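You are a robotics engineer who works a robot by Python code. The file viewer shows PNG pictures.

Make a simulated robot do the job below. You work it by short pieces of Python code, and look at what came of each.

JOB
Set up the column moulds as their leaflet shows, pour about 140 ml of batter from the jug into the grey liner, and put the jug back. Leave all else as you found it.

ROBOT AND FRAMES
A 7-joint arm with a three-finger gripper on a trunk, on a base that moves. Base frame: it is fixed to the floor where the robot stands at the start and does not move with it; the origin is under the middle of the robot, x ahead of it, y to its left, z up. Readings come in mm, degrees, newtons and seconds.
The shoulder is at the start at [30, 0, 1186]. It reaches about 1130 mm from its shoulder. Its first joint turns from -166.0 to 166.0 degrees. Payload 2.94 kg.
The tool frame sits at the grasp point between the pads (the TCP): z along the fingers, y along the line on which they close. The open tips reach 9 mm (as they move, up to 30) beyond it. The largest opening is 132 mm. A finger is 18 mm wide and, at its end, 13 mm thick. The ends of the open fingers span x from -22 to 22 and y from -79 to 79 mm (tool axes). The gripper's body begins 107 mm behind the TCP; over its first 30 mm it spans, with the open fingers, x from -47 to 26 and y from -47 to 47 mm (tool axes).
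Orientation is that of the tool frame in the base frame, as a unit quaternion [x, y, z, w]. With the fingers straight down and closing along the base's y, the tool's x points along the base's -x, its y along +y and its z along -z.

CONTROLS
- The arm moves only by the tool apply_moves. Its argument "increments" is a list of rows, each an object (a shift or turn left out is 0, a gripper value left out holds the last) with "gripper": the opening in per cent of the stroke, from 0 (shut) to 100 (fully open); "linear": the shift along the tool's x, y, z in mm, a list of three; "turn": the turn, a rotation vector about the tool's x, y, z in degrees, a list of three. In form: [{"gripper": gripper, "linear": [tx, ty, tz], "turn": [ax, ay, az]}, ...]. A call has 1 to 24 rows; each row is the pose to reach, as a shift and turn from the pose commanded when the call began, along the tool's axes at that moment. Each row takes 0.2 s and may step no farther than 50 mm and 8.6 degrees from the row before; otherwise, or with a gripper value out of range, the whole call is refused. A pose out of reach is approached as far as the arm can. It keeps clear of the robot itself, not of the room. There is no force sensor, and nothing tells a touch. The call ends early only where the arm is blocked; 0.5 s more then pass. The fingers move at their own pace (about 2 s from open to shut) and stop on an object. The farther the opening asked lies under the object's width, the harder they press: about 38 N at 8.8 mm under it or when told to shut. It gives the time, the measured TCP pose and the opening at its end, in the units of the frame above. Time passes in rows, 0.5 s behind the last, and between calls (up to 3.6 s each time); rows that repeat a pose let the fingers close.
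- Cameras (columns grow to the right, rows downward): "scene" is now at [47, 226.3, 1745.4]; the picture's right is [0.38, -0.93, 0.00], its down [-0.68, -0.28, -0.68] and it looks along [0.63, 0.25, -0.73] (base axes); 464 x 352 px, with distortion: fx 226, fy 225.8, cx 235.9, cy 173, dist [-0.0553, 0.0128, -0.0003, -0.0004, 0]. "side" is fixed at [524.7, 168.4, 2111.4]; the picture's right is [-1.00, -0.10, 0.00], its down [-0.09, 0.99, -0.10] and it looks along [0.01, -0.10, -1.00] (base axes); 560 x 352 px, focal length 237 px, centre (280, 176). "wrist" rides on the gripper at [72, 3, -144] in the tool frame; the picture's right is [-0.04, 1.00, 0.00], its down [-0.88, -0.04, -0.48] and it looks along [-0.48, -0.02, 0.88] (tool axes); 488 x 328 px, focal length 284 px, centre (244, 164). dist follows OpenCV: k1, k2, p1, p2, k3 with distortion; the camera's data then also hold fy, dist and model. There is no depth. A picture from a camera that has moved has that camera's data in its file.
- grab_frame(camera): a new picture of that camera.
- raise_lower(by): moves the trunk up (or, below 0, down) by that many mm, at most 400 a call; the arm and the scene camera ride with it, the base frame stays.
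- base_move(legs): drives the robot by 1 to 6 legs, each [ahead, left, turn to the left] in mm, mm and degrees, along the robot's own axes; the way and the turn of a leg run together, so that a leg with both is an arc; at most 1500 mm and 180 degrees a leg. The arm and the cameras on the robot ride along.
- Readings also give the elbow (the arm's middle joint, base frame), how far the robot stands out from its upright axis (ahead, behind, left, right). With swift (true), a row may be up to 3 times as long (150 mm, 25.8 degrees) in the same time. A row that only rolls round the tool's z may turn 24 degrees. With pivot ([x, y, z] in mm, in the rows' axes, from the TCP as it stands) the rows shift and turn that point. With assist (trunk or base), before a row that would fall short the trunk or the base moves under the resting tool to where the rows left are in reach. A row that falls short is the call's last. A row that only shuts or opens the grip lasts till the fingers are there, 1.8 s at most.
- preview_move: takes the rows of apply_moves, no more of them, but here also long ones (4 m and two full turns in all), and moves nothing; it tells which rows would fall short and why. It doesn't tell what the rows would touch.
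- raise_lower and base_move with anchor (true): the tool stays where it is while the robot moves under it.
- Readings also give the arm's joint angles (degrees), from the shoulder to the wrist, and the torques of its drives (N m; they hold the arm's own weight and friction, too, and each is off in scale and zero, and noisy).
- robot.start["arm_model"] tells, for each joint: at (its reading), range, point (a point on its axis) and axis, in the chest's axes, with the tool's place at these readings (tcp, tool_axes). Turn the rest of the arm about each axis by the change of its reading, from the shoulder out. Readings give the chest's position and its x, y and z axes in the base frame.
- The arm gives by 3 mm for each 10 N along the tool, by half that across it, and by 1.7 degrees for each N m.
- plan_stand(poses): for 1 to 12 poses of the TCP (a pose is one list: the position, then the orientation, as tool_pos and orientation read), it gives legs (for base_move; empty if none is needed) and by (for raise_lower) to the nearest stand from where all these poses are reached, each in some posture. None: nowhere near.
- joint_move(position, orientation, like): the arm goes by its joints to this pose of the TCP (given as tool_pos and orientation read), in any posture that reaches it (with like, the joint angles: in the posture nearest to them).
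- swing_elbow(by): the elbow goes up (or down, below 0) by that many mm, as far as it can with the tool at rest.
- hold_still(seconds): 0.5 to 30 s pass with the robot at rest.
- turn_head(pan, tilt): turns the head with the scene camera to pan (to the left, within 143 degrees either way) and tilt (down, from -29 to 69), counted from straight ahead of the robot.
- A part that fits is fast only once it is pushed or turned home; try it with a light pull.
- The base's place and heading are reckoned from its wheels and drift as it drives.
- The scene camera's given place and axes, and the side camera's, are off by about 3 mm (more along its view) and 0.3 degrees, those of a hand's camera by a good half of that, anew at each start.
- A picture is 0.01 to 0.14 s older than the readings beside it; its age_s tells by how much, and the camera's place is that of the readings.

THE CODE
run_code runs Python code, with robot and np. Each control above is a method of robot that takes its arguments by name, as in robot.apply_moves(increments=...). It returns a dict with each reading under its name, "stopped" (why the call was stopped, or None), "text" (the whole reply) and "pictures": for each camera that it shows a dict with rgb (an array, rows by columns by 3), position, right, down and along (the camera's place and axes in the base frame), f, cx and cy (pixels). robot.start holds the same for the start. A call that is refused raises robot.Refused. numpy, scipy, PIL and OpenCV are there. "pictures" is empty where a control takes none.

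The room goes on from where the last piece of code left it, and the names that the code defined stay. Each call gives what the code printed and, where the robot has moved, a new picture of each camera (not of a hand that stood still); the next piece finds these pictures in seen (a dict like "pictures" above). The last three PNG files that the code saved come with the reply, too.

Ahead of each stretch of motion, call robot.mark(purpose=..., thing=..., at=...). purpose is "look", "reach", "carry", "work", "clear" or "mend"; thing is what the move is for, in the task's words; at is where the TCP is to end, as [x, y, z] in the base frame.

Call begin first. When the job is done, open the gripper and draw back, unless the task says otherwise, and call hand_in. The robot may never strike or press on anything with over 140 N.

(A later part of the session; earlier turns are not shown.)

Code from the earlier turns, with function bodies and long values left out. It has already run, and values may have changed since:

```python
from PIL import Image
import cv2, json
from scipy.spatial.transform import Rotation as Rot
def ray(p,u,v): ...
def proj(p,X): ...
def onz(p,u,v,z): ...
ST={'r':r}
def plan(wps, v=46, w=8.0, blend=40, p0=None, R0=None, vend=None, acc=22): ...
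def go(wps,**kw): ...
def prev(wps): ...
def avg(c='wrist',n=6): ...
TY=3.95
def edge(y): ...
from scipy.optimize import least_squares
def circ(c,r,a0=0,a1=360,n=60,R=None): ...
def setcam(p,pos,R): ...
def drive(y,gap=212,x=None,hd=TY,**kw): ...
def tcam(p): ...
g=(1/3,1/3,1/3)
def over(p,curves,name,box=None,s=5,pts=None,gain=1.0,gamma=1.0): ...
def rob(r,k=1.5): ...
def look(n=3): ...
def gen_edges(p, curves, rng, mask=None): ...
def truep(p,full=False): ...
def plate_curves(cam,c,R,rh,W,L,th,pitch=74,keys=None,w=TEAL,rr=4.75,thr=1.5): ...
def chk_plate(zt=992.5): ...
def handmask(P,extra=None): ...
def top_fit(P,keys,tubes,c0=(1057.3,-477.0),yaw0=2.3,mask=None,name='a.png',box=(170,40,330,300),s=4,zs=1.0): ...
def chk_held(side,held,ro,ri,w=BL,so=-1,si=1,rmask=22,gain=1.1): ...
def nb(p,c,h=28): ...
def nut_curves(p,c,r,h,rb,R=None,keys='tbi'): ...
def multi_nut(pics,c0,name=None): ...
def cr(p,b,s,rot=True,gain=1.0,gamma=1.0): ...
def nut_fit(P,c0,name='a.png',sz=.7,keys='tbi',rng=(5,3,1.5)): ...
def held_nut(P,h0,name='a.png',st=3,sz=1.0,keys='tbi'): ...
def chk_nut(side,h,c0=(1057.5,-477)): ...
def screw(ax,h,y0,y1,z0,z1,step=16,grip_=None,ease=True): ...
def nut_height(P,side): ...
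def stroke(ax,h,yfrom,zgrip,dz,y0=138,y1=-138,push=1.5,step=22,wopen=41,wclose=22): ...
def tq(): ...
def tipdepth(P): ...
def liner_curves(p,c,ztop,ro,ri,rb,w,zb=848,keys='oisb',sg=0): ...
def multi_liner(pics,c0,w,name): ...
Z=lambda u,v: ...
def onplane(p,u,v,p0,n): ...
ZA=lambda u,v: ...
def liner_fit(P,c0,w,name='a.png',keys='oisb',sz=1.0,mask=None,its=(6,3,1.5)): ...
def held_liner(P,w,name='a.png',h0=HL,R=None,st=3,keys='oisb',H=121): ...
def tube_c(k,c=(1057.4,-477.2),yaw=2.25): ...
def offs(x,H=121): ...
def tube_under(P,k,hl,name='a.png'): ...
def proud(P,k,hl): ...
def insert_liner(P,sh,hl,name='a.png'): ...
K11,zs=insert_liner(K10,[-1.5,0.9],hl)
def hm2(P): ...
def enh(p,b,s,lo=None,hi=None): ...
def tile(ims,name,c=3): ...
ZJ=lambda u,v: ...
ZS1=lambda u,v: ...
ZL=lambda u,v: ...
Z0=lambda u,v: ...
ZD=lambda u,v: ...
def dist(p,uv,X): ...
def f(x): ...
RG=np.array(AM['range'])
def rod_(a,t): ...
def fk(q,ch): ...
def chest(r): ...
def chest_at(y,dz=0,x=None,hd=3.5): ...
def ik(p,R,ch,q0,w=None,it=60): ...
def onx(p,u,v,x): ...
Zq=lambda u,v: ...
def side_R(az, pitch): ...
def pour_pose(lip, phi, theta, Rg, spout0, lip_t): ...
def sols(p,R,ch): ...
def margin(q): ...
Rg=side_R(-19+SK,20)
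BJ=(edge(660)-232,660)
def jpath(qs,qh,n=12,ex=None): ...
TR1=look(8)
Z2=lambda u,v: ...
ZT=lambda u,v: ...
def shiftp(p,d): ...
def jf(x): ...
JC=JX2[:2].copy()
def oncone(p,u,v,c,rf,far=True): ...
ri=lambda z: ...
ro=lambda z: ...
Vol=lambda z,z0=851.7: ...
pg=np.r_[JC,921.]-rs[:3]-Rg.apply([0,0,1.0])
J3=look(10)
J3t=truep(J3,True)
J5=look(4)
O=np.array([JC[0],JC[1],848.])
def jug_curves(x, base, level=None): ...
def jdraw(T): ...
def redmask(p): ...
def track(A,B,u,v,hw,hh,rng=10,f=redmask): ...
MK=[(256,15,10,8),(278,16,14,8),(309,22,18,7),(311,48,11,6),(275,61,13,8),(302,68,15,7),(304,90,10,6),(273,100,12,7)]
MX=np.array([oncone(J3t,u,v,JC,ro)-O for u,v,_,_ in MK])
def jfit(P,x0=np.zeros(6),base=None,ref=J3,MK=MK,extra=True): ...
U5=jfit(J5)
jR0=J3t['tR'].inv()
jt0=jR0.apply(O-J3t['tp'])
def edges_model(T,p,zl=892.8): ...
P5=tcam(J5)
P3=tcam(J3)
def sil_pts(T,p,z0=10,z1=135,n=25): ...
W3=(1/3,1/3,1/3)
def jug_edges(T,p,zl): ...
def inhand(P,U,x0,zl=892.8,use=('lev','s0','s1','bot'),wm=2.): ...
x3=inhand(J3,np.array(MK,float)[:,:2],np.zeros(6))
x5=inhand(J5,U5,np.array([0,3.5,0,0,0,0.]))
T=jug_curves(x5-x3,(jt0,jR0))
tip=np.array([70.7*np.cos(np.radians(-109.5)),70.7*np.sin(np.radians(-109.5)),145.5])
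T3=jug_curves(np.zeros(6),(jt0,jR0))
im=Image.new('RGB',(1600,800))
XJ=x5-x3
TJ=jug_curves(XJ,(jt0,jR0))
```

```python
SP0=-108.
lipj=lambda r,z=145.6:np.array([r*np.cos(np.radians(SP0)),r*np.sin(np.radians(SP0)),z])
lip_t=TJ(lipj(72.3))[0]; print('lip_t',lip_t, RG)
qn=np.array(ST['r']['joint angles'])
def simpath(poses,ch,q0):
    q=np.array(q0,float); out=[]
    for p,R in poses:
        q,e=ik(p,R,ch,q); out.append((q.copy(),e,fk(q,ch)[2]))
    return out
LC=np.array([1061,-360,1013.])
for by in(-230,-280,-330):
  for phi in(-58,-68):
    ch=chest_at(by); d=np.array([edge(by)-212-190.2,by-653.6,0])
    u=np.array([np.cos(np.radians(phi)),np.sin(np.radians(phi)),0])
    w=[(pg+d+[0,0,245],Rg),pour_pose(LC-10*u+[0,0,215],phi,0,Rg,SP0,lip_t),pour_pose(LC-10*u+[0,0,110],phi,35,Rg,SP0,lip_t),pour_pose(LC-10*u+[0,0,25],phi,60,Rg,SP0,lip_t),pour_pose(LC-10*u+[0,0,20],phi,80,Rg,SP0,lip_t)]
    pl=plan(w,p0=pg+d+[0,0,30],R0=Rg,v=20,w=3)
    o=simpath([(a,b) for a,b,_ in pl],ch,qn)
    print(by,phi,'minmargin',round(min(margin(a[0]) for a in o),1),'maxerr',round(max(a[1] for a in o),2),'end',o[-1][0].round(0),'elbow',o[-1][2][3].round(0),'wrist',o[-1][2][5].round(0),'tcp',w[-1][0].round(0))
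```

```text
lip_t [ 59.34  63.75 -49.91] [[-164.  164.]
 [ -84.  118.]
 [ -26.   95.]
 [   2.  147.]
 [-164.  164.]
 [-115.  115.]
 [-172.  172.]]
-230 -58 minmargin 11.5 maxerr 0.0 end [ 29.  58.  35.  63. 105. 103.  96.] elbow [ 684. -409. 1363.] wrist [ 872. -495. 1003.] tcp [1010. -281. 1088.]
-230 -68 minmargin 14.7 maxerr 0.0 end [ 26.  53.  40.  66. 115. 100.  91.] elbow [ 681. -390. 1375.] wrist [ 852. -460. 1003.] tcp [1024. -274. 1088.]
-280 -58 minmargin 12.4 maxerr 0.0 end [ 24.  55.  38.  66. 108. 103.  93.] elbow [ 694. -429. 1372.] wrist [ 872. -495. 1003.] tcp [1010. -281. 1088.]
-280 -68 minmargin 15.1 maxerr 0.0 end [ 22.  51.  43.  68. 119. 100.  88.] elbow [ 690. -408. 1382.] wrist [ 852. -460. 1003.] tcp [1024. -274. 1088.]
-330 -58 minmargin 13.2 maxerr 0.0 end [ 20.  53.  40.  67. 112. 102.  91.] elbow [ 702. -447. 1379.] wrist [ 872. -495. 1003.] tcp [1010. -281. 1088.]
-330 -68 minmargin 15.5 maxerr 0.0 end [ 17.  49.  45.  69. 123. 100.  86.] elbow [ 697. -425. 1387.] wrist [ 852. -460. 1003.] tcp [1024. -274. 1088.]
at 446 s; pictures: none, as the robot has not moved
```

```python
def onx(p,u,v,x):
    o,d=ray(p,u,v); return o+d*(x-o[0])/d[0]
for uv in[(484,172),(458,170),(432,142),(412,139),(399,120),(384,118),(334,105),(350,105)]: print(uv,onx(P5,*uv,23).round(0))
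for uv in[(25,222),(45,217),(68,184),(96,156),(150,133)]: print(uv,onx(P5,*uv,10).round(0))
def cloud():
    H=[]
    outl=np.array([[55,16],[69,12],[74,-10],[80,-32],[87,-55],[80,-72],[50,-110]],float)
    t=np.linspace(0,len(outl)-1,40); Y=np.interp(t,np.arange(len(outl)),outl[:,0]); Z=np.interp(t,np.arange(len(outl)),outl[:,1])
    for x in(-24,-8,8,24): H.append(np.stack([x+0*Y,Y,Z],1))
    for x in(-10,10): H.append(np.stack([x+0*Y,-Y,Z],1))
    for z in np.arange(-107,-330,-12): H.append(circ([0,0,z],60 if z>-140 else 58,0,360,24))
    H.append(np.array([[x,y,z] for x in(50,75,100) for y in(-45,0,45) for z in(-165,-145,-125)],float))
    J=[TJ(circ([0,0,z],ro(848+z),0,360,48)) for z in np.linspace(0,146.6,20)]
    J.append(TJ(np.array([lipj(59+14.3*s,113+32.6*s) for s in np.linspace(0,1,10)])))
    J.append(TJ(np.array([[r*np.cos(np.radians(72)),r*np.sin(np.radians(72)),z] for r in(70,95) for z in np.linspace(35,140,8)])))
    return np.vstack(H),np.vstack(J)
HC,JCL=cloud()
def dcyl(X,c,r,z1): 
    a=np.maximum(np.linalg.norm(X[:,:2]-c[:2],axis=1)-r,0); b=np.maximum(X[:,2]-z1,0); return np.hypot(a,b).min()
def clear(p,R,LC,yaw=3):
    Y=Rot.from_euler('z',yaw,degrees=True); out={}
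    for nm,C in(('h',HC),('j',JCL)):
        X=Y.inv().apply(R.apply(C)+p-[LC[0],LC[1],0])
        dl=min(dcyl(X,np.array([0,-74.*i]),25.5,LC[2]) for i in range(4)); dn=dcyl(X,np.array([0,59.]),20,LC[2]-8)
        dp=np.linalg.norm(np.stack([np.maximum(np.abs(X[:,0])-42,0),np.maximum(X[:,1]-85,0),np.maximum(X[:,2]-982,0)],1),axis=1).min()
        out[nm]=dict(liner=round(dl),nut=round(dn),plate=round(dp),wall=round(103-X[:,0].max()),ymax=round(X[:,1].max()),zmin=round(X[:,2].min()))
    return out
for phi in(-58,-68):
    u=np.array([np.cos(np.radians(phi)),np.sin(np.radians(phi)),0])
    for th,h in((0,190),(30,110),(45,60),(55,35),(60,25),(65,20),(70,15),(75,15),(80,15)):
        print(phi,th,h,clear(*pour_pose(LC-10*u+[0,0,h],phi,th,Rg,SP0,lip_t),LC))
```

```text
(484, 172) [ 23.  77. -66.]
(458, 170) [ 23.  70. -65.]
(432, 142) [ 23.  74. -43.]
(412, 139) [ 23.  68. -39.]
(399, 120) [ 23.  74. -18.]
(384, 118) [ 23.  68. -14.]
(334, 105) [23. 51. 10.]
(350, 105) [23. 59.  8.]
(25, 222) [ 10. -75. -67.]
(45, 217) [ 10. -70. -65.]
(68, 184) [ 10. -74. -43.]
(96, 156) [ 10. -74. -17.]
(150, 133) [ 10. -55.  12.]
-58 0 190 {'h': {'liner': 91, 'nut': 97, 'plate': 120, 'wall': 77, 'ymax': 121, 'zmin': 1102}, 'j': {'liner': 45, 'nut': 52, 'plate': 75, 'wall': 83, 'ymax': 155, 'zmin': 1057}}
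-58 30 110 {'h': {'liner': 26, 'nut': 35, 'plate': 57, 'wall': 89, 'ymax': 138, 'zmin': 1039}, 'j': {'liner': 61, 'nut': 31, 'plate': 27, 'wall': 80, 'ymax': 184, 'zmin': 1008}}
-58 45 60 {'h': {'liner': 6, 'nut': 5, 'plate': 12, 'wall': 93, 'ymax': 135, 'zmin': 994}, 'j': {'liner': 48, 'nut': 27, 'plate': 26, 'wall': 76, 'ymax': 182, 'zmin': 986}}
-58 55 35 {'h': {'liner': 0, 'nut': 1, 'plate': 0, 'wall': 95, 'ymax': 128, 'zmin': 968}, 'j': {'liner': 30, 'nut': 21, 'plate': 25, 'wall': 73, 'ymax': 184, 'zmin': 983}}
-58 60 25 {'h': {'liner': 0, 'nut': 0, 'plate': 0, 'wall': 96, 'ymax': 123, 'zmin': 952}, 'j': {'liner': 22, 'nut': 19, 'plate': 26, 'wall': 71, 'ymax': 183, 'zmin': 985}}
-58 65 20 {'h': {'liner': 2, 'nut': 0, 'plate': 0, 'wall': 96, 'ymax': 118, 'zmin': 943}, 'j': {'liner': 19, 'nut': 20, 'plate': 30, 'wall': 68, 'ymax': 181, 'zmin': 992}}
-58 70 15 {'h': {'liner': 5, 'nut': 0, 'plate': 0, 'wall': 97, 'ymax': 111, 'zmin': 934}, 'j': {'liner': 14, 'nut': 21, 'plate': 33, 'wall': 66, 'ymax': 178, 'zmin': 999}}
-58 75 15 {'h': {'liner': 8, 'nut': 0, 'plate': 1, 'wall': 97, 'ymax': 112, 'zmin': 930}, 'j': {'liner': 14, 'nut': 26, 'plate': 41, 'wall': 64, 'ymax': 175, 'zmin': 1012}}
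-58 80 15 {'h': {'liner': 11, 'nut': 2, 'plate': 5, 'wall': 97, 'ymax': 112, 'zmin': 926}, 'j': {'liner': 14, 'nut': 31, 'plate': 45, 'wall': 61, 'ymax': 171, 'zmin': 1025}}
-68 0 190 {'h': {'liner': 91, 'nut': 97, 'plate': 120, 'wall': 69, 'ymax': 134, 'zmin': 1102}, 'j': {'liner': 45, 'nut': 52, 'plate': 75, 'wall': 70, 'ymax': 168, 'zmin': 1057}}
-68 30 110 {'h': {'liner': 26, 'nut': 35, 'plate': 57, 'wall': 78, 'ymax': 153, 'zmin': 1039}, 'j': {'liner': 61, 'nut': 26, 'plate': 28, 'wall': 68, 'ymax': 199, 'zmin': 1008}}
-68 45 60 {'h': {'liner': 6, 'nut': 0, 'plate': 12, 'wall': 81, 'ymax': 150, 'zmin': 994}, 'j': {'liner': 48, 'nut': 22, 'plate': 27, 'wall': 64, 'ymax': 196, 'zmin': 986}}
-68 55 35 {'h': {'liner': 0, 'nut': 0, 'plate': 0, 'wall': 82, 'ymax': 142, 'zmin': 968}, 'j': {'liner': 30, 'nut': 17, 'plate': 27, 'wall': 62, 'ymax': 193, 'zmin': 983}}
-68 60 25 {'h': {'liner': 0, 'nut': 0, 'plate': 0, 'wall': 82, 'ymax': 137, 'zmin': 952}, 'j': {'liner': 22, 'nut': 15, 'plate': 27, 'wall': 60, 'ymax': 191, 'zmin': 985}}
-68 65 20 {'h': {'liner': 2, 'nut': 0, 'plate': 0, 'wall': 83, 'ymax': 130, 'zmin': 943}, 'j': {'liner': 19, 'nut': 16, 'plate': 31, 'wall': 59, 'ymax': 189, 'zmin': 992}}
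-68 70 15 {'h': {'liner': 5, 'nut': 0, 'plate': 0, 'wall': 83, 'ymax': 123, 'zmin': 934}, 'j': {'liner': 14, 'nut': 18, 'plate': 34, 'wall': 57, 'ymax': 185, 'zmin': 999}}
-68 75 15 {'h': {'liner': 8, 'nut': 0, 'plate': 0, 'wall': 83, 'ymax': 116, 'zmin': 930}, 'j': {'liner': 14, 'nut': 24, 'plate': 42, 'wall': 55, 'ymax': 180, 'zmin': 1012}}
-68 80 15 {'h': {'liner': 11, 'nut': 0, 'plate': 2, 'wall': 83, 'ymax': 116, 'zmin': 926}, 'j': {'liner': 14, 'nut': 29, 'plate': 45, 'wall': 53, 'ymax': 175, 'zmin': 1025}}
at 446 s; pictures: none, as the robot has not moved
```

```python
Image.fromarray(K11['rgb']).resize((1464,984),Image.BICUBIC).save('a.png')
Image.fromarray(TR1['rgb']).resize((1464,984),Image.BICUBIC).save('b.png')
print(K11['position'],K11['along'],TR1['position'],TR1['along'])
```

```text
[1052.64 -326.46 1144.52] [ 0.01 -0.69 -0.73] [ 830.06 -574.6  1274.94] [ 0.38  0.46 -0.8 ]
at 446 s; pictures: a.png, b.png
```

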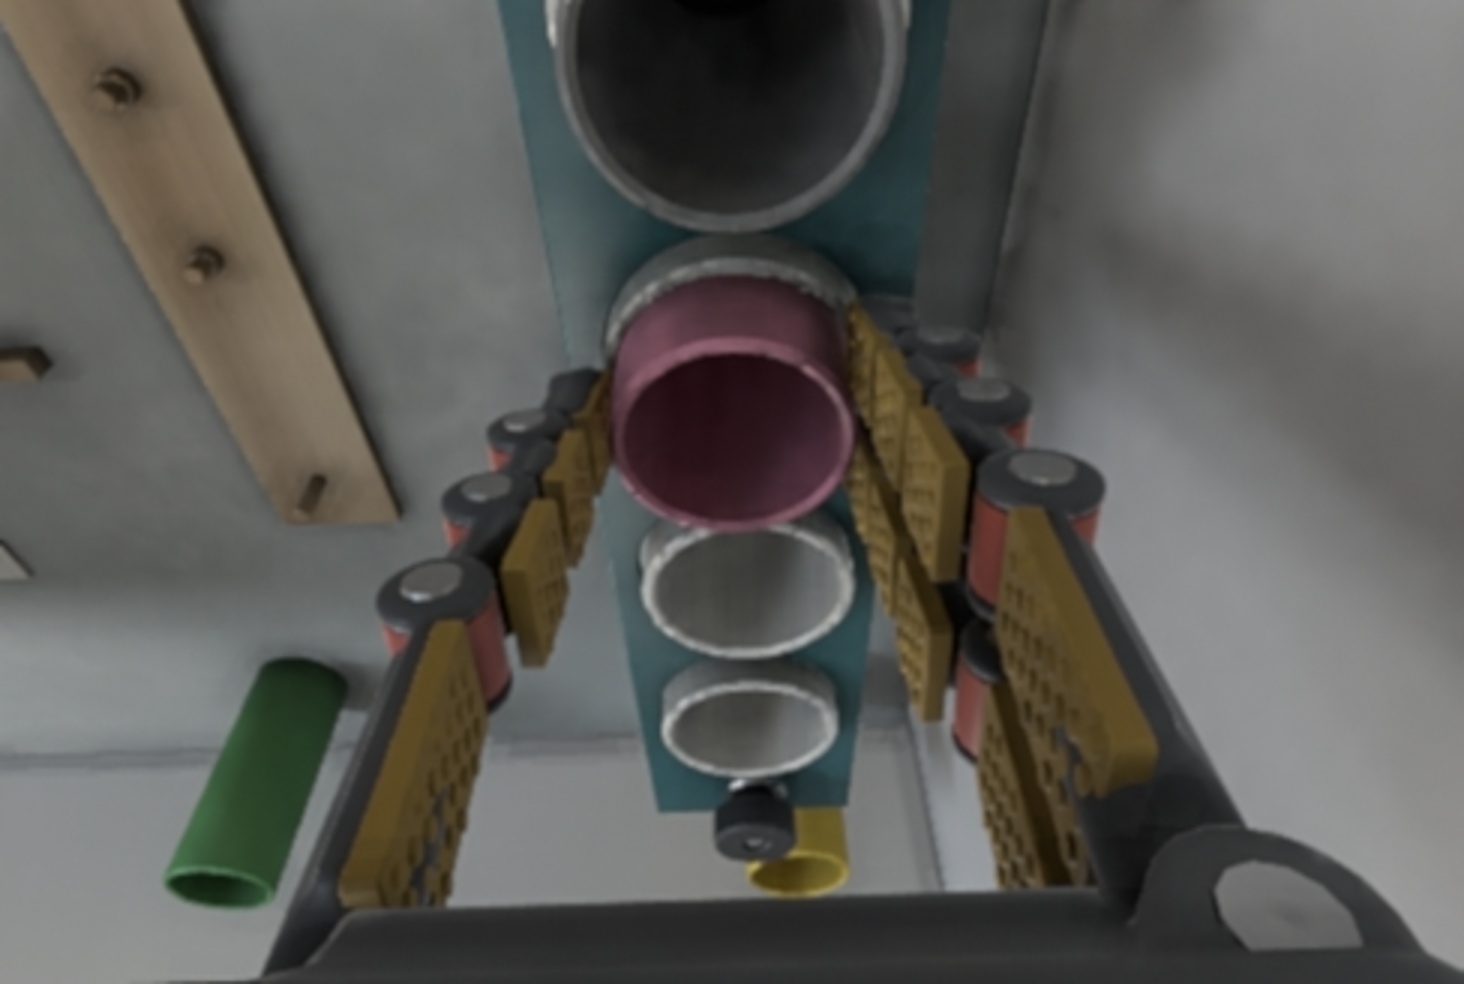

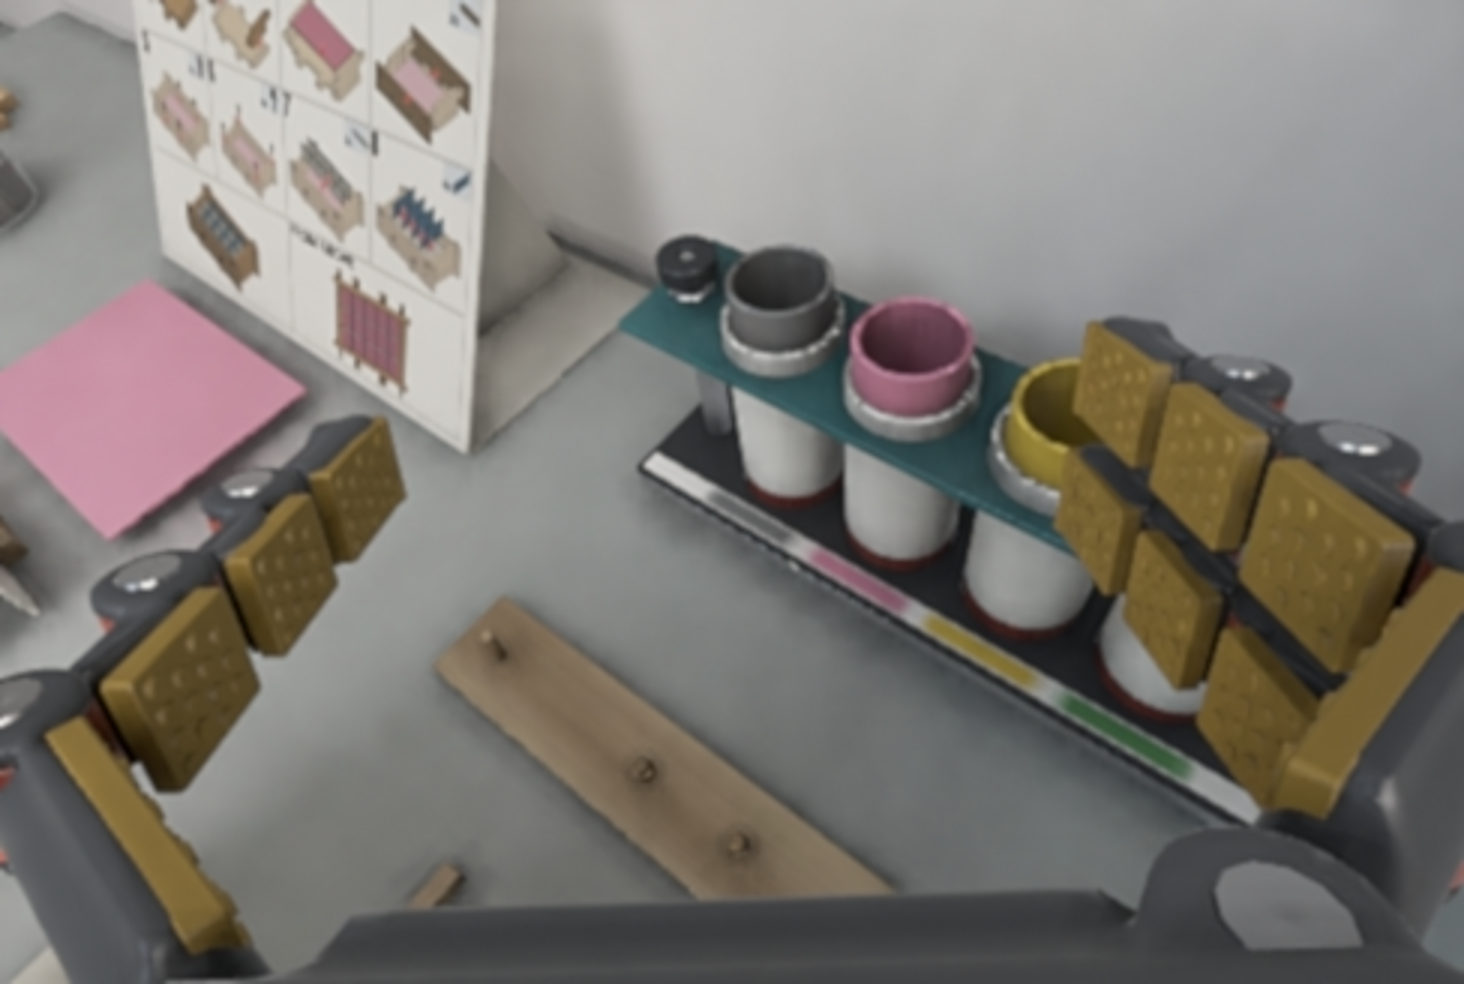

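```python
outl=np.array([[52,15],[62,11],[68,-5],[75,-15],[75,-22],[73,-30],[76,-40],[76,-47],[74,-55],[78,-62],[78,-70],[72,-80],[50,-107]],float)
t=np.linspace(0,len(outl)-1,80); Yo=np.interp(t,np.arange(len(outl)),outl[:,0]); Zo=np.interp(t,np.arange(len(outl)),outl[:,1])
PARTS={'fin':np.vstack([np.stack([x+0*Yo,Yo,Zo],1) for x in np.linspace(-23,23,13)]),
 'body':np.vstack([circ([-8,0,z],55,0,360,36) for z in np.arange(-107,-140,-10)]+[circ([0,0,z],58,0,360,24) for z in np.arange(-140,-330,-12)]),
 'cam':np.array([[x,y,z] for x in(50,75,100) for y in(-45,0,48) for z in(-170,-145,-120)],float),'jug':JCL}
def clear(p,R,LC,yaw=3):
    Y=Rot.from_euler('z',yaw,degrees=True); out=''
    for nm,C in PARTS.items():
        X=Y.inv().apply(R.apply(C)+p-[LC[0],LC[1],0])
        dl=min(dcyl(X,np.array([0,-74.*i]),25.5,LC[2]) for i in range(4)); dl=min(dl,dcyl(X,np.zeros(2),30,992)); dn=dcyl(X,np.array([0,59.]),16,LC[2]-9)
        dp=np.linalg.norm(np.stack([np.maximum(np.abs(X[:,0])-40,0),np.maximum(X[:,1]-79,0),np.maximum(X[:,2]-981,0)],1),axis=1).min()
        out+=' %s L%d N%d P%d'%(nm,dl,dn,dp)
        if nm=='jug': out+=' wall %d ymax %d'%(103-X[:,0].max(),X[:,1].max())
    return out
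for phi in(-25,-35,-45,-58,-75):
    u=np.array([np.cos(np.radians(phi)),np.sin(np.radians(phi)),0])
    for th,h in((60,25),(65,25),(70,25),(75,25)):
        p,R=pour_pose(LC-10*u+[0,0,h],phi,th,Rg,SP0,lip_t); print(phi,th,h,clear(p,R,LC))
```

```text
-25 60 25  fin L3 N21 P10 body L6 N105 P3 cam L17 N115 P44 jug L22 N39 P45 wall 104 ymax 126
-25 65 25  fin L6 N24 P14 body L7 N105 P0 cam L14 N114 P40 jug L23 N42 P50 wall 102 ymax 126
-25 70 25  fin L8 N27 P18 body L8 N105 P0 cam L11 N114 P37 jug L24 N45 P56 wall 99 ymax 125
-25 75 25  fin L11 N30 P22 body L11 N105 P1 cam L9 N113 P33 jug L24 N48 P56 wall 96 ymax 124
-35 60 25  fin L3 N14 P11 body L28 N100 P29 cam L22 N112 P44 jug L22 N33 P40 wall 94 ymax 148
-35 65 25  fin L6 N17 P14 body L28 N100 P31 cam L20 N112 P41 jug L23 N37 P46 wall 92 ymax 147
-35 70 25  fin L8 N20 P18 body L28 N100 P32 cam L19 N111 P37 jug L24 N41 P53 wall 89 ymax 146
-35 75 25  fin L11 N24 P22 body L28 N100 P32 cam L18 N111 P34 jug L24 N44 P56 wall 85 ymax 144
-45 60 25  fin L3 N7 P9 body L40 N94 P39 cam L31 N109 P49 jug L22 N28 P33 wall 84 ymax 166
-45 65 25  fin L6 N11 P14 body L40 N94 P40 cam L29 N109 P46 jug L23 N32 P41 wall 81 ymax 165
-45 70 25  fin L8 N15 P17 body L40 N94 P42 cam L25 N108 P43 jug L24 N36 P49 wall 79 ymax 163
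-45 75 25  fin L11 N19 P21 body L40 N93 P42 cam L21 N107 P41 jug L24 N41 P56 wall 75 ymax 160
-58 60 25  fin L3 N0 P3 body L45 N85 P42 cam L40 N104 P55 jug L22 N21 P29 wall 70 ymax 183
-58 65 25  fin L6 N3 P9 body L46 N85 P44 cam L36 N103 P53 jug L23 N26 P37 wall 68 ymax 181
-58 70 25  fin L8 N8 P14 body L46 N84 P46 cam L33 N102 P51 jug L24 N32 P45 wall 66 ymax 178
-58 75 25  fin L11 N13 P19 body L47 N84 P48 cam L30 N101 P50 jug L24 N37 P53 wall 63 ymax 174
-75 60 25  fin L3 N0 P0 body L45 N71 P41 cam L49 N94 P58 jug L22 N15 P32 wall 53 ymax 194
-75 65 25  fin L6 N0 P2 body L46 N71 P42 cam L48 N94 P57 jug L23 N22 P40 wall 52 ymax 191
-75 70 25  fin L8 N0 P6 body L46 N70 P44 cam L44 N93 P55 jug L24 N28 P47 wall 51 ymax 187
-75 75 25  fin L11 N4 P11 body L47 N69 P46 cam L39 N92 P54 jug L24 N34 P54 wall 50 ymax 182
at 446 s; pictures: none, as the robot has not moved
```

```python
from scipy.optimize import brentq
ZB=6.8
def vol_plane(n,d,zb=ZB):
    # volume (ml) of the jug's cone under the plane n.X<=d (jug frame)
    z=np.linspace(zb,146.6,561); z=(z[1:]+z[:-1])/2; dz=z[1]-z[0]; r=ri(z+848); m=np.hypot(n[0],n[1])
    s=np.clip((d-n[2]*z)/max(m,1e-9)/r,-1,1); A=r*r*(np.arccos(-s)+s*np.sqrt(1-s*s)); return A.sum()*dz/1000
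V0=vol_plane([0,0,1],44.8); print('V0',V0)
for rl,zl in((71.3,145.6),(57.9,146.6)):
    def Veq(th):
        n=np.array([-np.sin(np.radians(th)),0,np.cos(np.radians(th))]); return vol_plane(n,n@[rl,0,zl])
    print(rl,[round(brentq(lambda t:Veq(t)-v,30,89),1) for v in(V0,V0-70,V0-140)])
def synth(p,R):
    return setcam(J5,p,R)
for phi in(-50,):
    u=np.array([np.cos(np.radians(phi)),np.sin(np.radians(phi)),0])
    for th,h,b in((0,200,13),(0,200,60),(15,160,13),(30,120,13),(30,120,-20),(45,75,13),(55,48,13),(62,36,13),(70,30,13),(70,25,13)):
        p,R=pour_pose(LC-b*u+[0,0,h],phi,th,Rg,SP0,lip_t); q=synth(p,R); uv=proj(q,circ(LC,25.5)); print(th,h,b,uv.min(0).round(),uv.max(0).round(),clear(p,R,LC))
```

```text
V0 288.532901816579
71.3 [56.7, 60.1, 64.1]
57.9 [63.9, 67.6, 71.8]
0 200 13 [311. 255.] [375. 319.]  fin L102 N109 P132 body L127 N172 P149 cam L218 N245 P247 jug L55 N63 P86 wall 94 ymax 143
0 200 60 [370. 275.] [441. 347.]  fin L113 N111 P132 body L141 N169 P160 cam L222 N241 P250 jug L78 N68 P86 wall 122 ymax 181
15 160 13 [380. 248.] [472. 327.]  fin L71 N77 P100 body L103 N144 P119 cam L174 N206 P203 jug L53 N39 P57 wall 93 ymax 162
30 120 13 [446. 217.] [591. 313.]  fin L42 N48 P70 body L80 N120 P93 cam L130 N169 P158 jug L69 N48 P42 wall 91 ymax 170
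30 120 -20 [381. 216.] [489. 298.]  fin L38 N50 P70 body L65 N128 P84 cam L126 N180 P158 jug L41 N23 P37 wall 71 ymax 144
45 75 13 [488. 138.] [714. 252.]  fin L23 N24 P36 body L60 N101 P67 cam L82 N133 P108 jug L60 N47 P45 wall 86 ymax 174
55 48 13 [490.  52.] [757. 190.]  fin L11 N17 P21 body L51 N94 P54 cam L55 N115 P77 jug L43 N40 P43 wall 83 ymax 176
62 36 13 [486.  -7.] [761. 158.]  fin L7 N15 P19 body L48 N91 P49 cam L44 N109 P62 jug L33 N37 P45 wall 79 ymax 175
70 30 13 [489. -56.] [759. 139.]  fin L11 N17 P22 body L48 N90 P49 cam L33 N106 P53 jug L29 N40 P52 wall 75 ymax 172
70 25 13 [477. -67.] [734. 130.]  fin L11 N13 P18 body L47 N90 P46 cam L29 N105 P48 jug L24 N35 P47 wall 75 ymax 172
at 446 s; pictures: none, as the robot has not moved
```

```python
PHI=-50.; U_=np.array([np.cos(np.radians(PHI)),np.sin(np.radians(PHI)),0])
def PP(th,h,b=11,LC_=None,lat=0):
    L=LC if LC_ is None else LC_
    return pour_pose(L-b*U_+lat*np.array([U_[1],-U_[0],0])+[0,0,h],PHI,th,Rg,SP0,lip_t)
for th in(50,54,57,60,62,64,68,72):
    print(th,[ (h,clear(*PP(th,h),LC).split(' body')[0]) for h in(30,35,40,45,50)])
for by in(-180,-250,-330):
    d=np.array([edge(by)-212-190.2,by-653.6,0])
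    c=PP(0,250); c=(c[0]+[-80,0,0],c[1])
    w=[(pg+d+[0,0,110],Rg),c,PP(0,200),PP(30,120),PP(57,45),PP(66,32),PP(76,30)]
    pl=plan(w,p0=pg+d+[0,0,30],R0=Rg,v=20,w=3); o=simpath([(a,b) for a,b,_ in pl],chest_at(by),qn)
    print(by,'carry',(c[0]-d).round(),'minmargin',round(min(margin(a[0]) for a in o),1),'end',o[-1][0].round(0),'elbow',o[-1][2][3].round(0),'wrist',o[-1][2][5].round(0))
    prev([(a-d,b) for a,b in w])
```

```text
50 [(30, ' fin L0 N0 P0'), (35, ' fin L0 N3 P2'), (40, ' fin L2 N6 P7'), (45, ' fin L5 N9 P12'), (50, ' fin L9 N12 P16')]
54 [(30, ' fin L1 N3 P2'), (35, ' fin L1 N6 P7'), (40, ' fin L4 N9 P12'), (45, ' fin L7 N13 P16'), (50, ' fin L11 N17 P21')]
57 [(30, ' fin L3 N5 P6'), (35, ' fin L3 N9 P11'), (40, ' fin L5 N12 P16'), (45, ' fin L9 N16 P20'), (50, ' fin L13 N20 P24')]
60 [(30, ' fin L4 N8 P10'), (35, ' fin L4 N11 P15'), (40, ' fin L6 N15 P19'), (45, ' fin L10 N19 P24'), (50, ' fin L14 N23 P28')]
62 [(30, ' fin L5 N9 P13'), (35, ' fin L5 N13 P18'), (40, ' fin L7 N17 P22'), (45, ' fin L11 N21 P26'), (50, ' fin L15 N25 P30')]
64 [(30, ' fin L6 N11 P16'), (35, ' fin L6 N15 P20'), (40, ' fin L9 N19 P24'), (45, ' fin L12 N23 P28'), (50, ' fin L16 N28 P32')]
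68 [(30, ' fin L8 N15 P20'), (35, ' fin L9 N19 P24'), (40, ' fin L11 N23 P28'), (45, ' fin L14 N28 P32'), (50, ' fin L18 N32 P36')]
72 [(30, ' fin L10 N18 P23'), (35, ' fin L11 N23 P27'), (40, ' fin L13 N27 P32'), (45, ' fin L16 N32 P36'), (50, ' fin L20 N36 P40')]
-180 carry [ 849.  534. 1190.] minmargin 7.7 end [ 34.  63.  29.  55.  94. 107. 101.] elbow [ 673. -395. 1344.] wrist [ 893. -521. 1015.]
every row is in reach
-250 carry [ 844.  604. 1190.] minmargin 9.9 end [ 28.  58.  34.  60.  97. 105.  96.] elbow [ 688. -427. 1363.] wrist [ 893. -521. 1015.]
every row is in reach
-330 carry [ 839.  684. 1190.] minmargin 12.0 end [ 22.  54.  38.  65. 102. 103.  91.] elbow [ 702. -460. 1378.] wrist [ 893. -521. 1015.]
every row is in reach
at 446 s; pictures: scene, wrist, side
```

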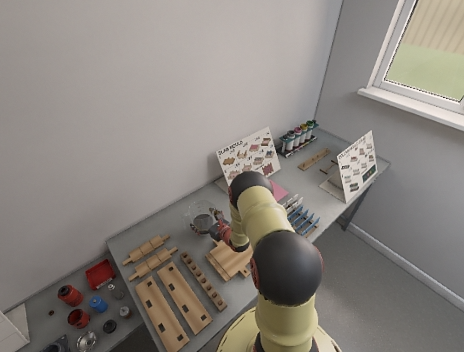

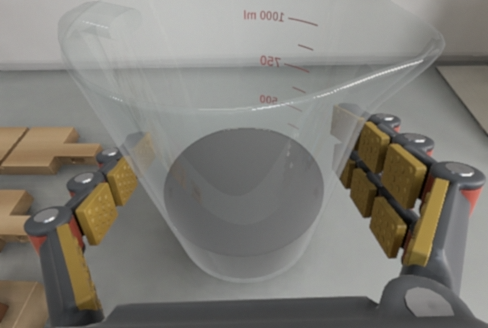

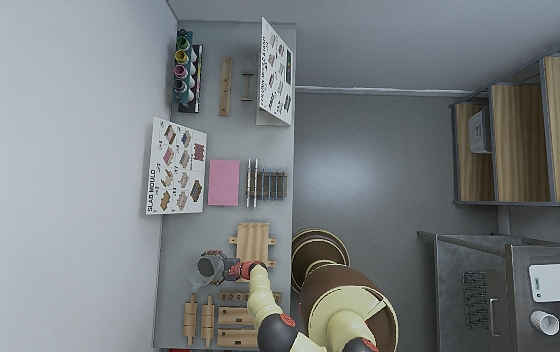

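```python
BY=-270
d=np.array([edge(BY)-212-190.2,BY-653.6,0])
c=PP(0,250); CARRY=(c[0]+[-80,0,0]-d,c[1]); print(CARRY[0])
robot.mark(purpose='carry',thing='jug',at=[float(x) for x in CARRY[0]])
r=go([(pg+[0,0,100],Rg),CARRY],v=34,w=5.5,acc=11,blend=45)
J6=look(4); print(J6['res'])
U6=jfit(J6); x6=inhand(J6,U6,x5); print(x6-x5)
Image.fromarray(J6['rgb']).resize((976,656),Image.BICUBIC).save('a.png')
```

```text
[ 842.68  623.88 1190.17]
t 449.6 pos [844.3, 622.2, 1190.0] q [0.695, 0.435, 0.484, -0.304] w 113.6 J [30.4, 16.5, 44.5, 80.2, 76.5, 75.0, 40.2] T [-3.4, -30.54, -24.05, -11.58, 2.19, 2.82, -0.16] elbow [466.8, 527.1, 1581.6] base [190.2, 653.6, 3.5] trunk [-360.0, 180.0]  
res cam [ 1.8  -2.23  2.73 -0.09  0.24  0.1 ] tool [ 1.62 -1.68 -0.17 -0.18  0.18  0.14] mean [ 0.81 -0.45  0.48  0.1   0.01  0.11]
[ 1.71 -1.96  1.28 -0.13  0.21  0.12]
[0.97, 0.99, 0.99, 0.94, 0.98, 0.99, 0.99, 0.99]
[-0.59  2.57  0.31  0.1  -0.4   0.63] [0.09 0.06 0.14 0.09 0.11 0.15] 127
[ 0.13 -0.04 -0.05 -0.09  0.03  0.05]
at 450 s; pictures: scene, wrist, side, a.png
```

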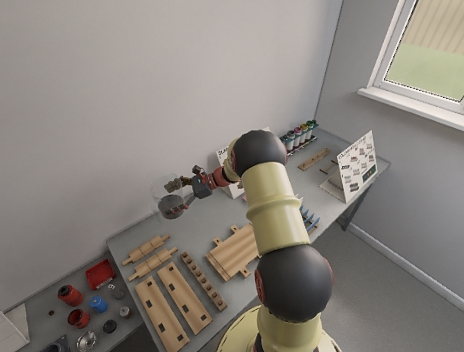

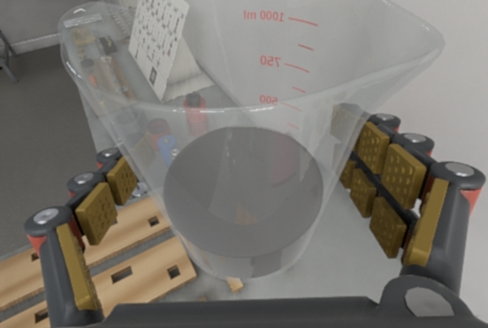

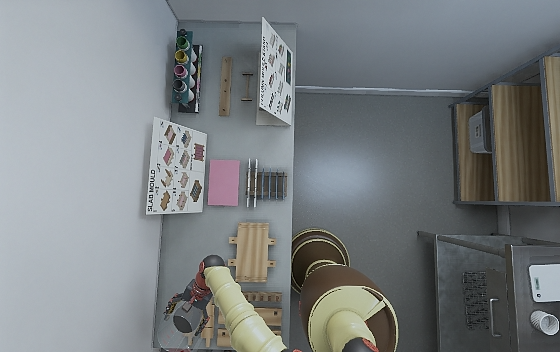

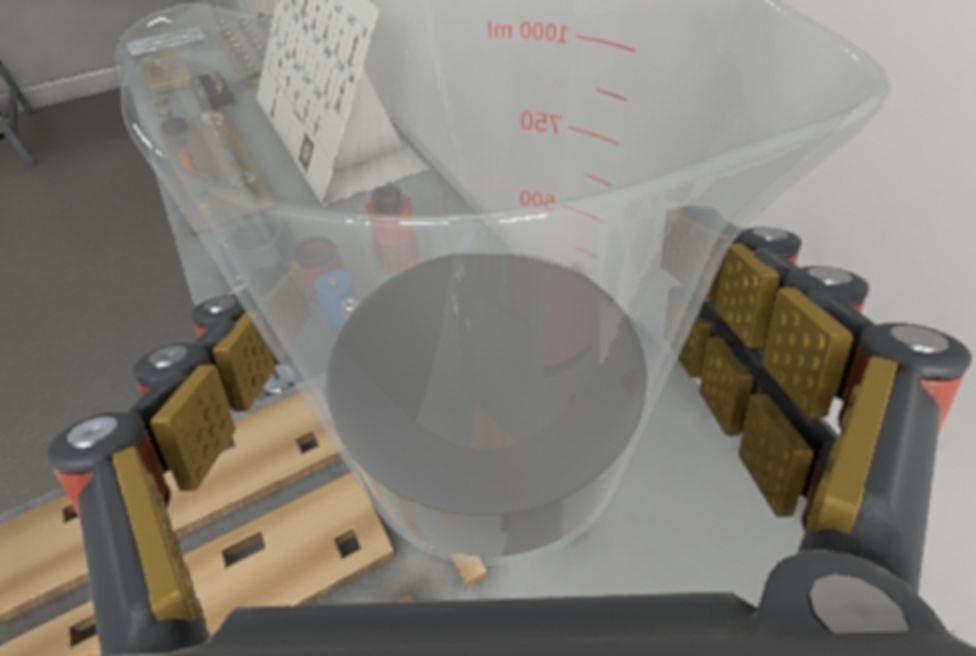

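```python
print(TY, ST['r']['text'][-700:])
SJ6=avg('scene',4); SDJ6=avg('side',4)
tgt=ST['p']+[edge(BY)-222-190.2,BY-653.6,0]
robot.mark(purpose='carry',thing='jug',at=[float(x) for x in tgt])
r=drive(BY,gap=222,hd=3.5)
J7=look(4); print(J7['res']); S7=avg('scene',6); SD7=avg('side',6)
Image.fromarray(J7['rgb']).resize((976,656),Image.BICUBIC).save('a.png')
Image.fromarray(S7['rgb']).resize((1392,1056),Image.BICUBIC).save('b.png')
```

```text
3.95 time_s: 449.6
tool_pos: [844.3, 622.2, 1190.0]
orientation: [0.695, 0.435, 0.484, -0.304]
gripper_width: 113.6
joint angles: [30.4, 16.5, 44.5, 80.2, 76.5, 75.0, 40.2]
joint torques: [-3.4, -30.54, -24.05, -11.58, 2.19, 2.82, -0.16]
elbow: [466.8, 527.1, 1581.6]
joints allow a turn about the tool's z of: [130.0, -230.0]
trunk travel left (down, up): [-360.0, 180.0]
robot x, y, heading: [190.2, 653.6, 3.5]
stands out: [720.0, 270.0, 270.0, 351.0]
chest position: [195.2, 650.3, 1295.0]
chest axes: [[0.9979, 0.0647, -0.0053], [-0.0647, 0.9979, 0.0011], [0.0053, -0.0008, 1.0]]
head pan, tilt: [-41.9, 42.0]
t 454.8 pos [927.5, -309.4, 1190.2] q [0.694, 0.436, 0.485, -0.305] w 113.6 J [30.3, 16.2, 44.7, 80.4, 76.8, 74.8, 40.1] T [-3.15, -30.45, -25.11, -12.54, 2.16, 3.06, -0.07] elbow [550.9, -403.0, 1581.7] base [272.6, -285.5, 4.1] trunk [-360.0, 180.0]  
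res cam [ 3.37 -1.08  2.68  0.11  0.1  -0.26] tool [ 2.14 -1.02  0.03 -0.07  0.06 -0.31] mean [-0.22 -1.38  0.97  0.1   0.03 -0.02]
[ 2.76 -1.05  1.35  0.02  0.08 -0.28]
at 455 s; pictures: scene, wrist, side, a.png, b.png
```

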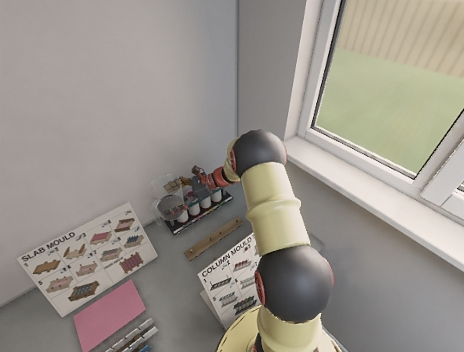

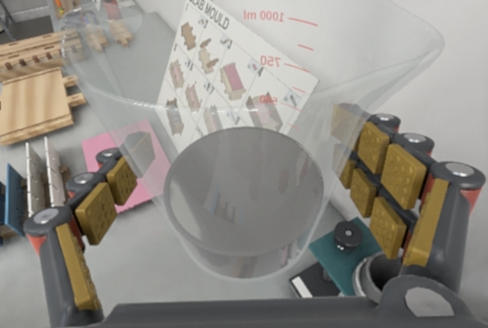

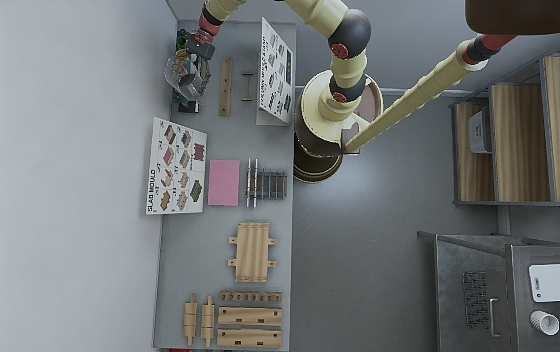

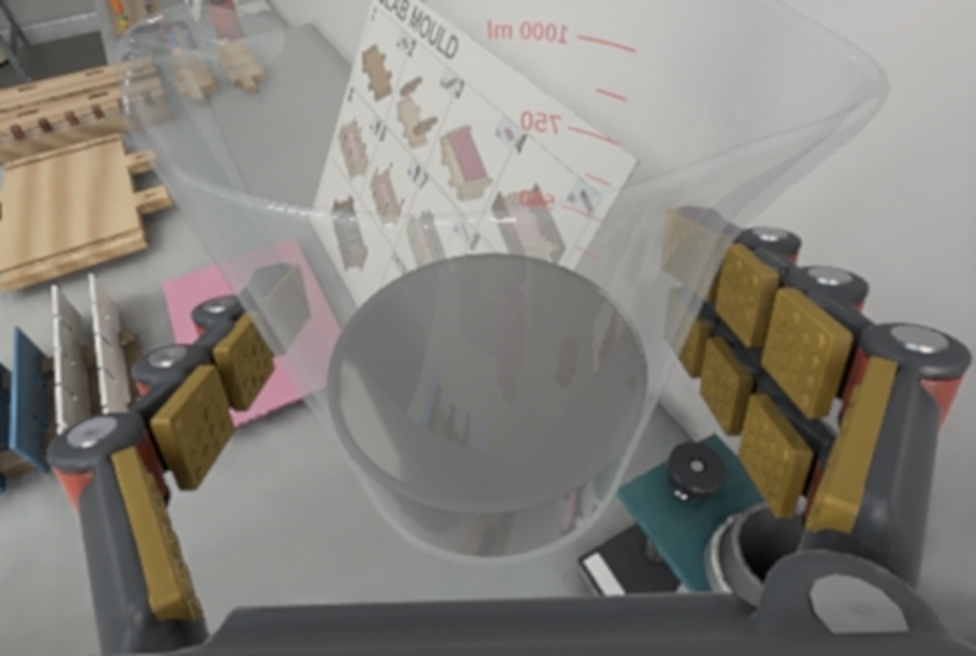

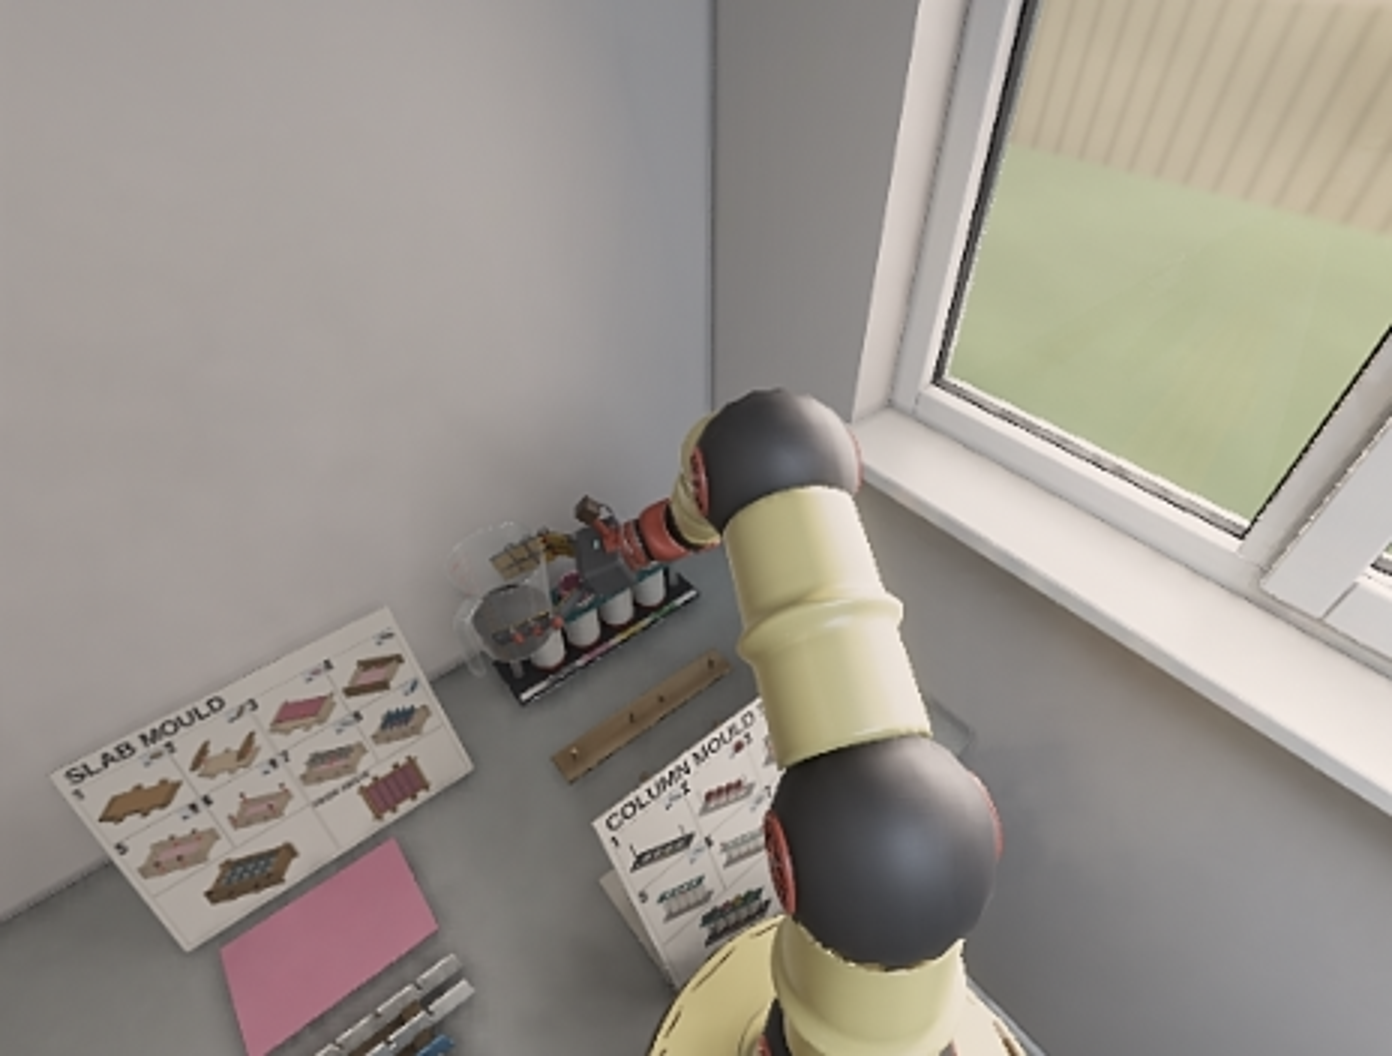

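```python
res=J7['res']; ST['p']=ST['p']+res[:3]*[1,1,0]; ST['R']=Rot.from_rotvec(np.radians(res[3:]*[0,0,1]))*ST['R']
J7t=truep(J7,True)
print(onz(J7t,697/2,466/2,1003),onz(J7t,618/2,493/2,980),onz(J7t,717/2,434/2,980))
def stand_curves(p,x,keys=('front','eL','back'),liner=True,tube=True,nut=True):
    R=Rot.from_euler('z',x[3],degrees=True); L=np.array(x[:3]); c=L+R.apply([0,-111,-33.])
    d=plate_curves(p['position'],c,R,31,79.6,379.5,4.8,keys=keys) if keys else {}
    if liner:
        d['lo']=(circ(L,25.5,0,355,72),g,0,2); d['li']=(circ(L,22.3,0,355,72),g,0,2)
    if tube: d['t']=(circ(L+[0,0,-22],29.7,0,355,72),g,0,3)
    if nut: d['n']=(circ(L+R.apply([0,59,-10.5]),15,0,355,40),g,0,3)
    return d
n=onz(J7t,697/2,466/2,1003); x=np.r_[n[:2]+Rot.from_euler('z',3.5,degrees=True).apply([0,-59,0])[:2],1013,3.5]; print(x)
over(J7t,[v[0] for v in stand_curves(J7t,x).values()],'a.png',(280,200,420,320),9)
```

```text
[1051.17 -318.   1003.  ] [1010.13 -303.05  980.  ] [1090.28 -299.09  980.  ]
[1054.77 -376.89 1013.      3.5 ]
at 455 s; pictures: a.png
```

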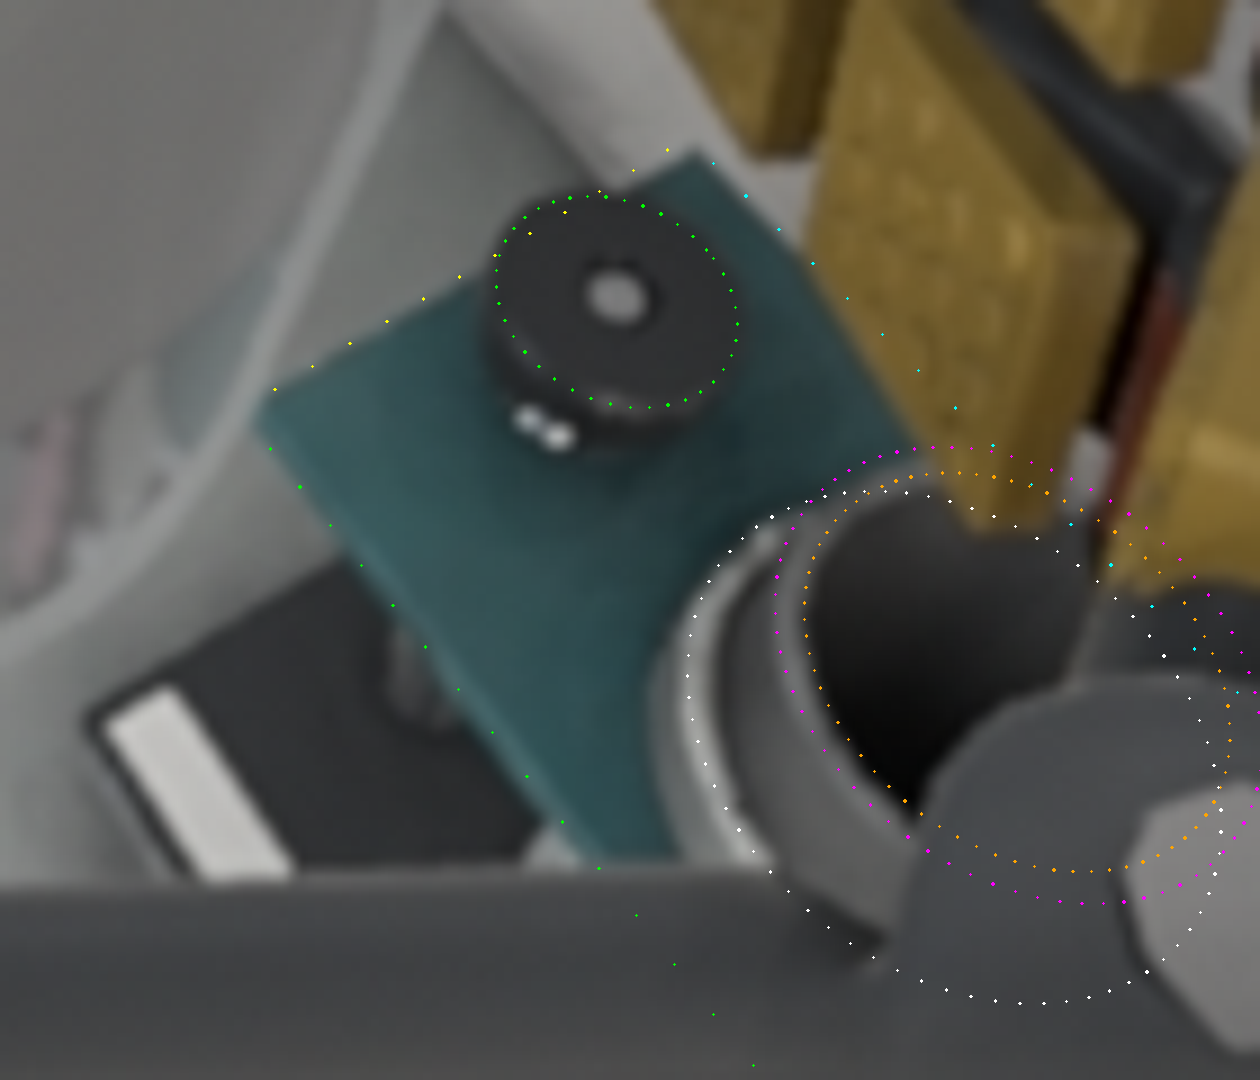

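```python
LC=np.array([1054.8,-377.4,1013.])
print('lip now',ST['p']+ST['R'].apply(lip_t)-LC)
cs=[]
cands=[(20,150,0,15),(25,135,0,10),(30,120,-10,0),(30,120,-10,20),(38,100,-10,10),(45,80,-10,10)]
for th,h,b,lat in cands:
    p,R=PP(th,h,b,lat=lat); cs.append(R.inv().apply(circ(LC,25.5)-p)); print(th,h,b,lat,clear(p,R,LC))
over(tcam(J7),cs,'a.png',None,2.5)
```

```text
lip now [-80.77  16.37 250.  ]
20 150 0 15  fin L63 N72 P94 body L97 N152 P115 cam L162 N207 P192 jug L50 N39 P53 wall 97 ymax 146
25 135 0 10  fin L50 N60 P82 body L87 N139 P103 cam L145 N191 P175 jug L55 N37 P45 wall 92 ymax 152
30 120 -10 0  fin L38 N49 P70 body L71 N125 P87 cam L127 N176 P158 jug L50 N30 P37 wall 77 ymax 152
30 120 -10 20  fin L38 N52 P70 body L79 N142 P94 cam L129 N188 P158 jug L51 N38 P40 wall 93 ymax 140
38 100 -10 10  fin L26 N39 P56 body L66 N124 P79 cam L105 N166 P135 jug L53 N40 P36 wall 83 ymax 146
45 80 -10 10  fin L17 N28 P39 body L59 N117 P67 cam L83 N152 P113 jug L49 N40 P36 wall 81 ymax 149
at 455 s; pictures: a.png
```

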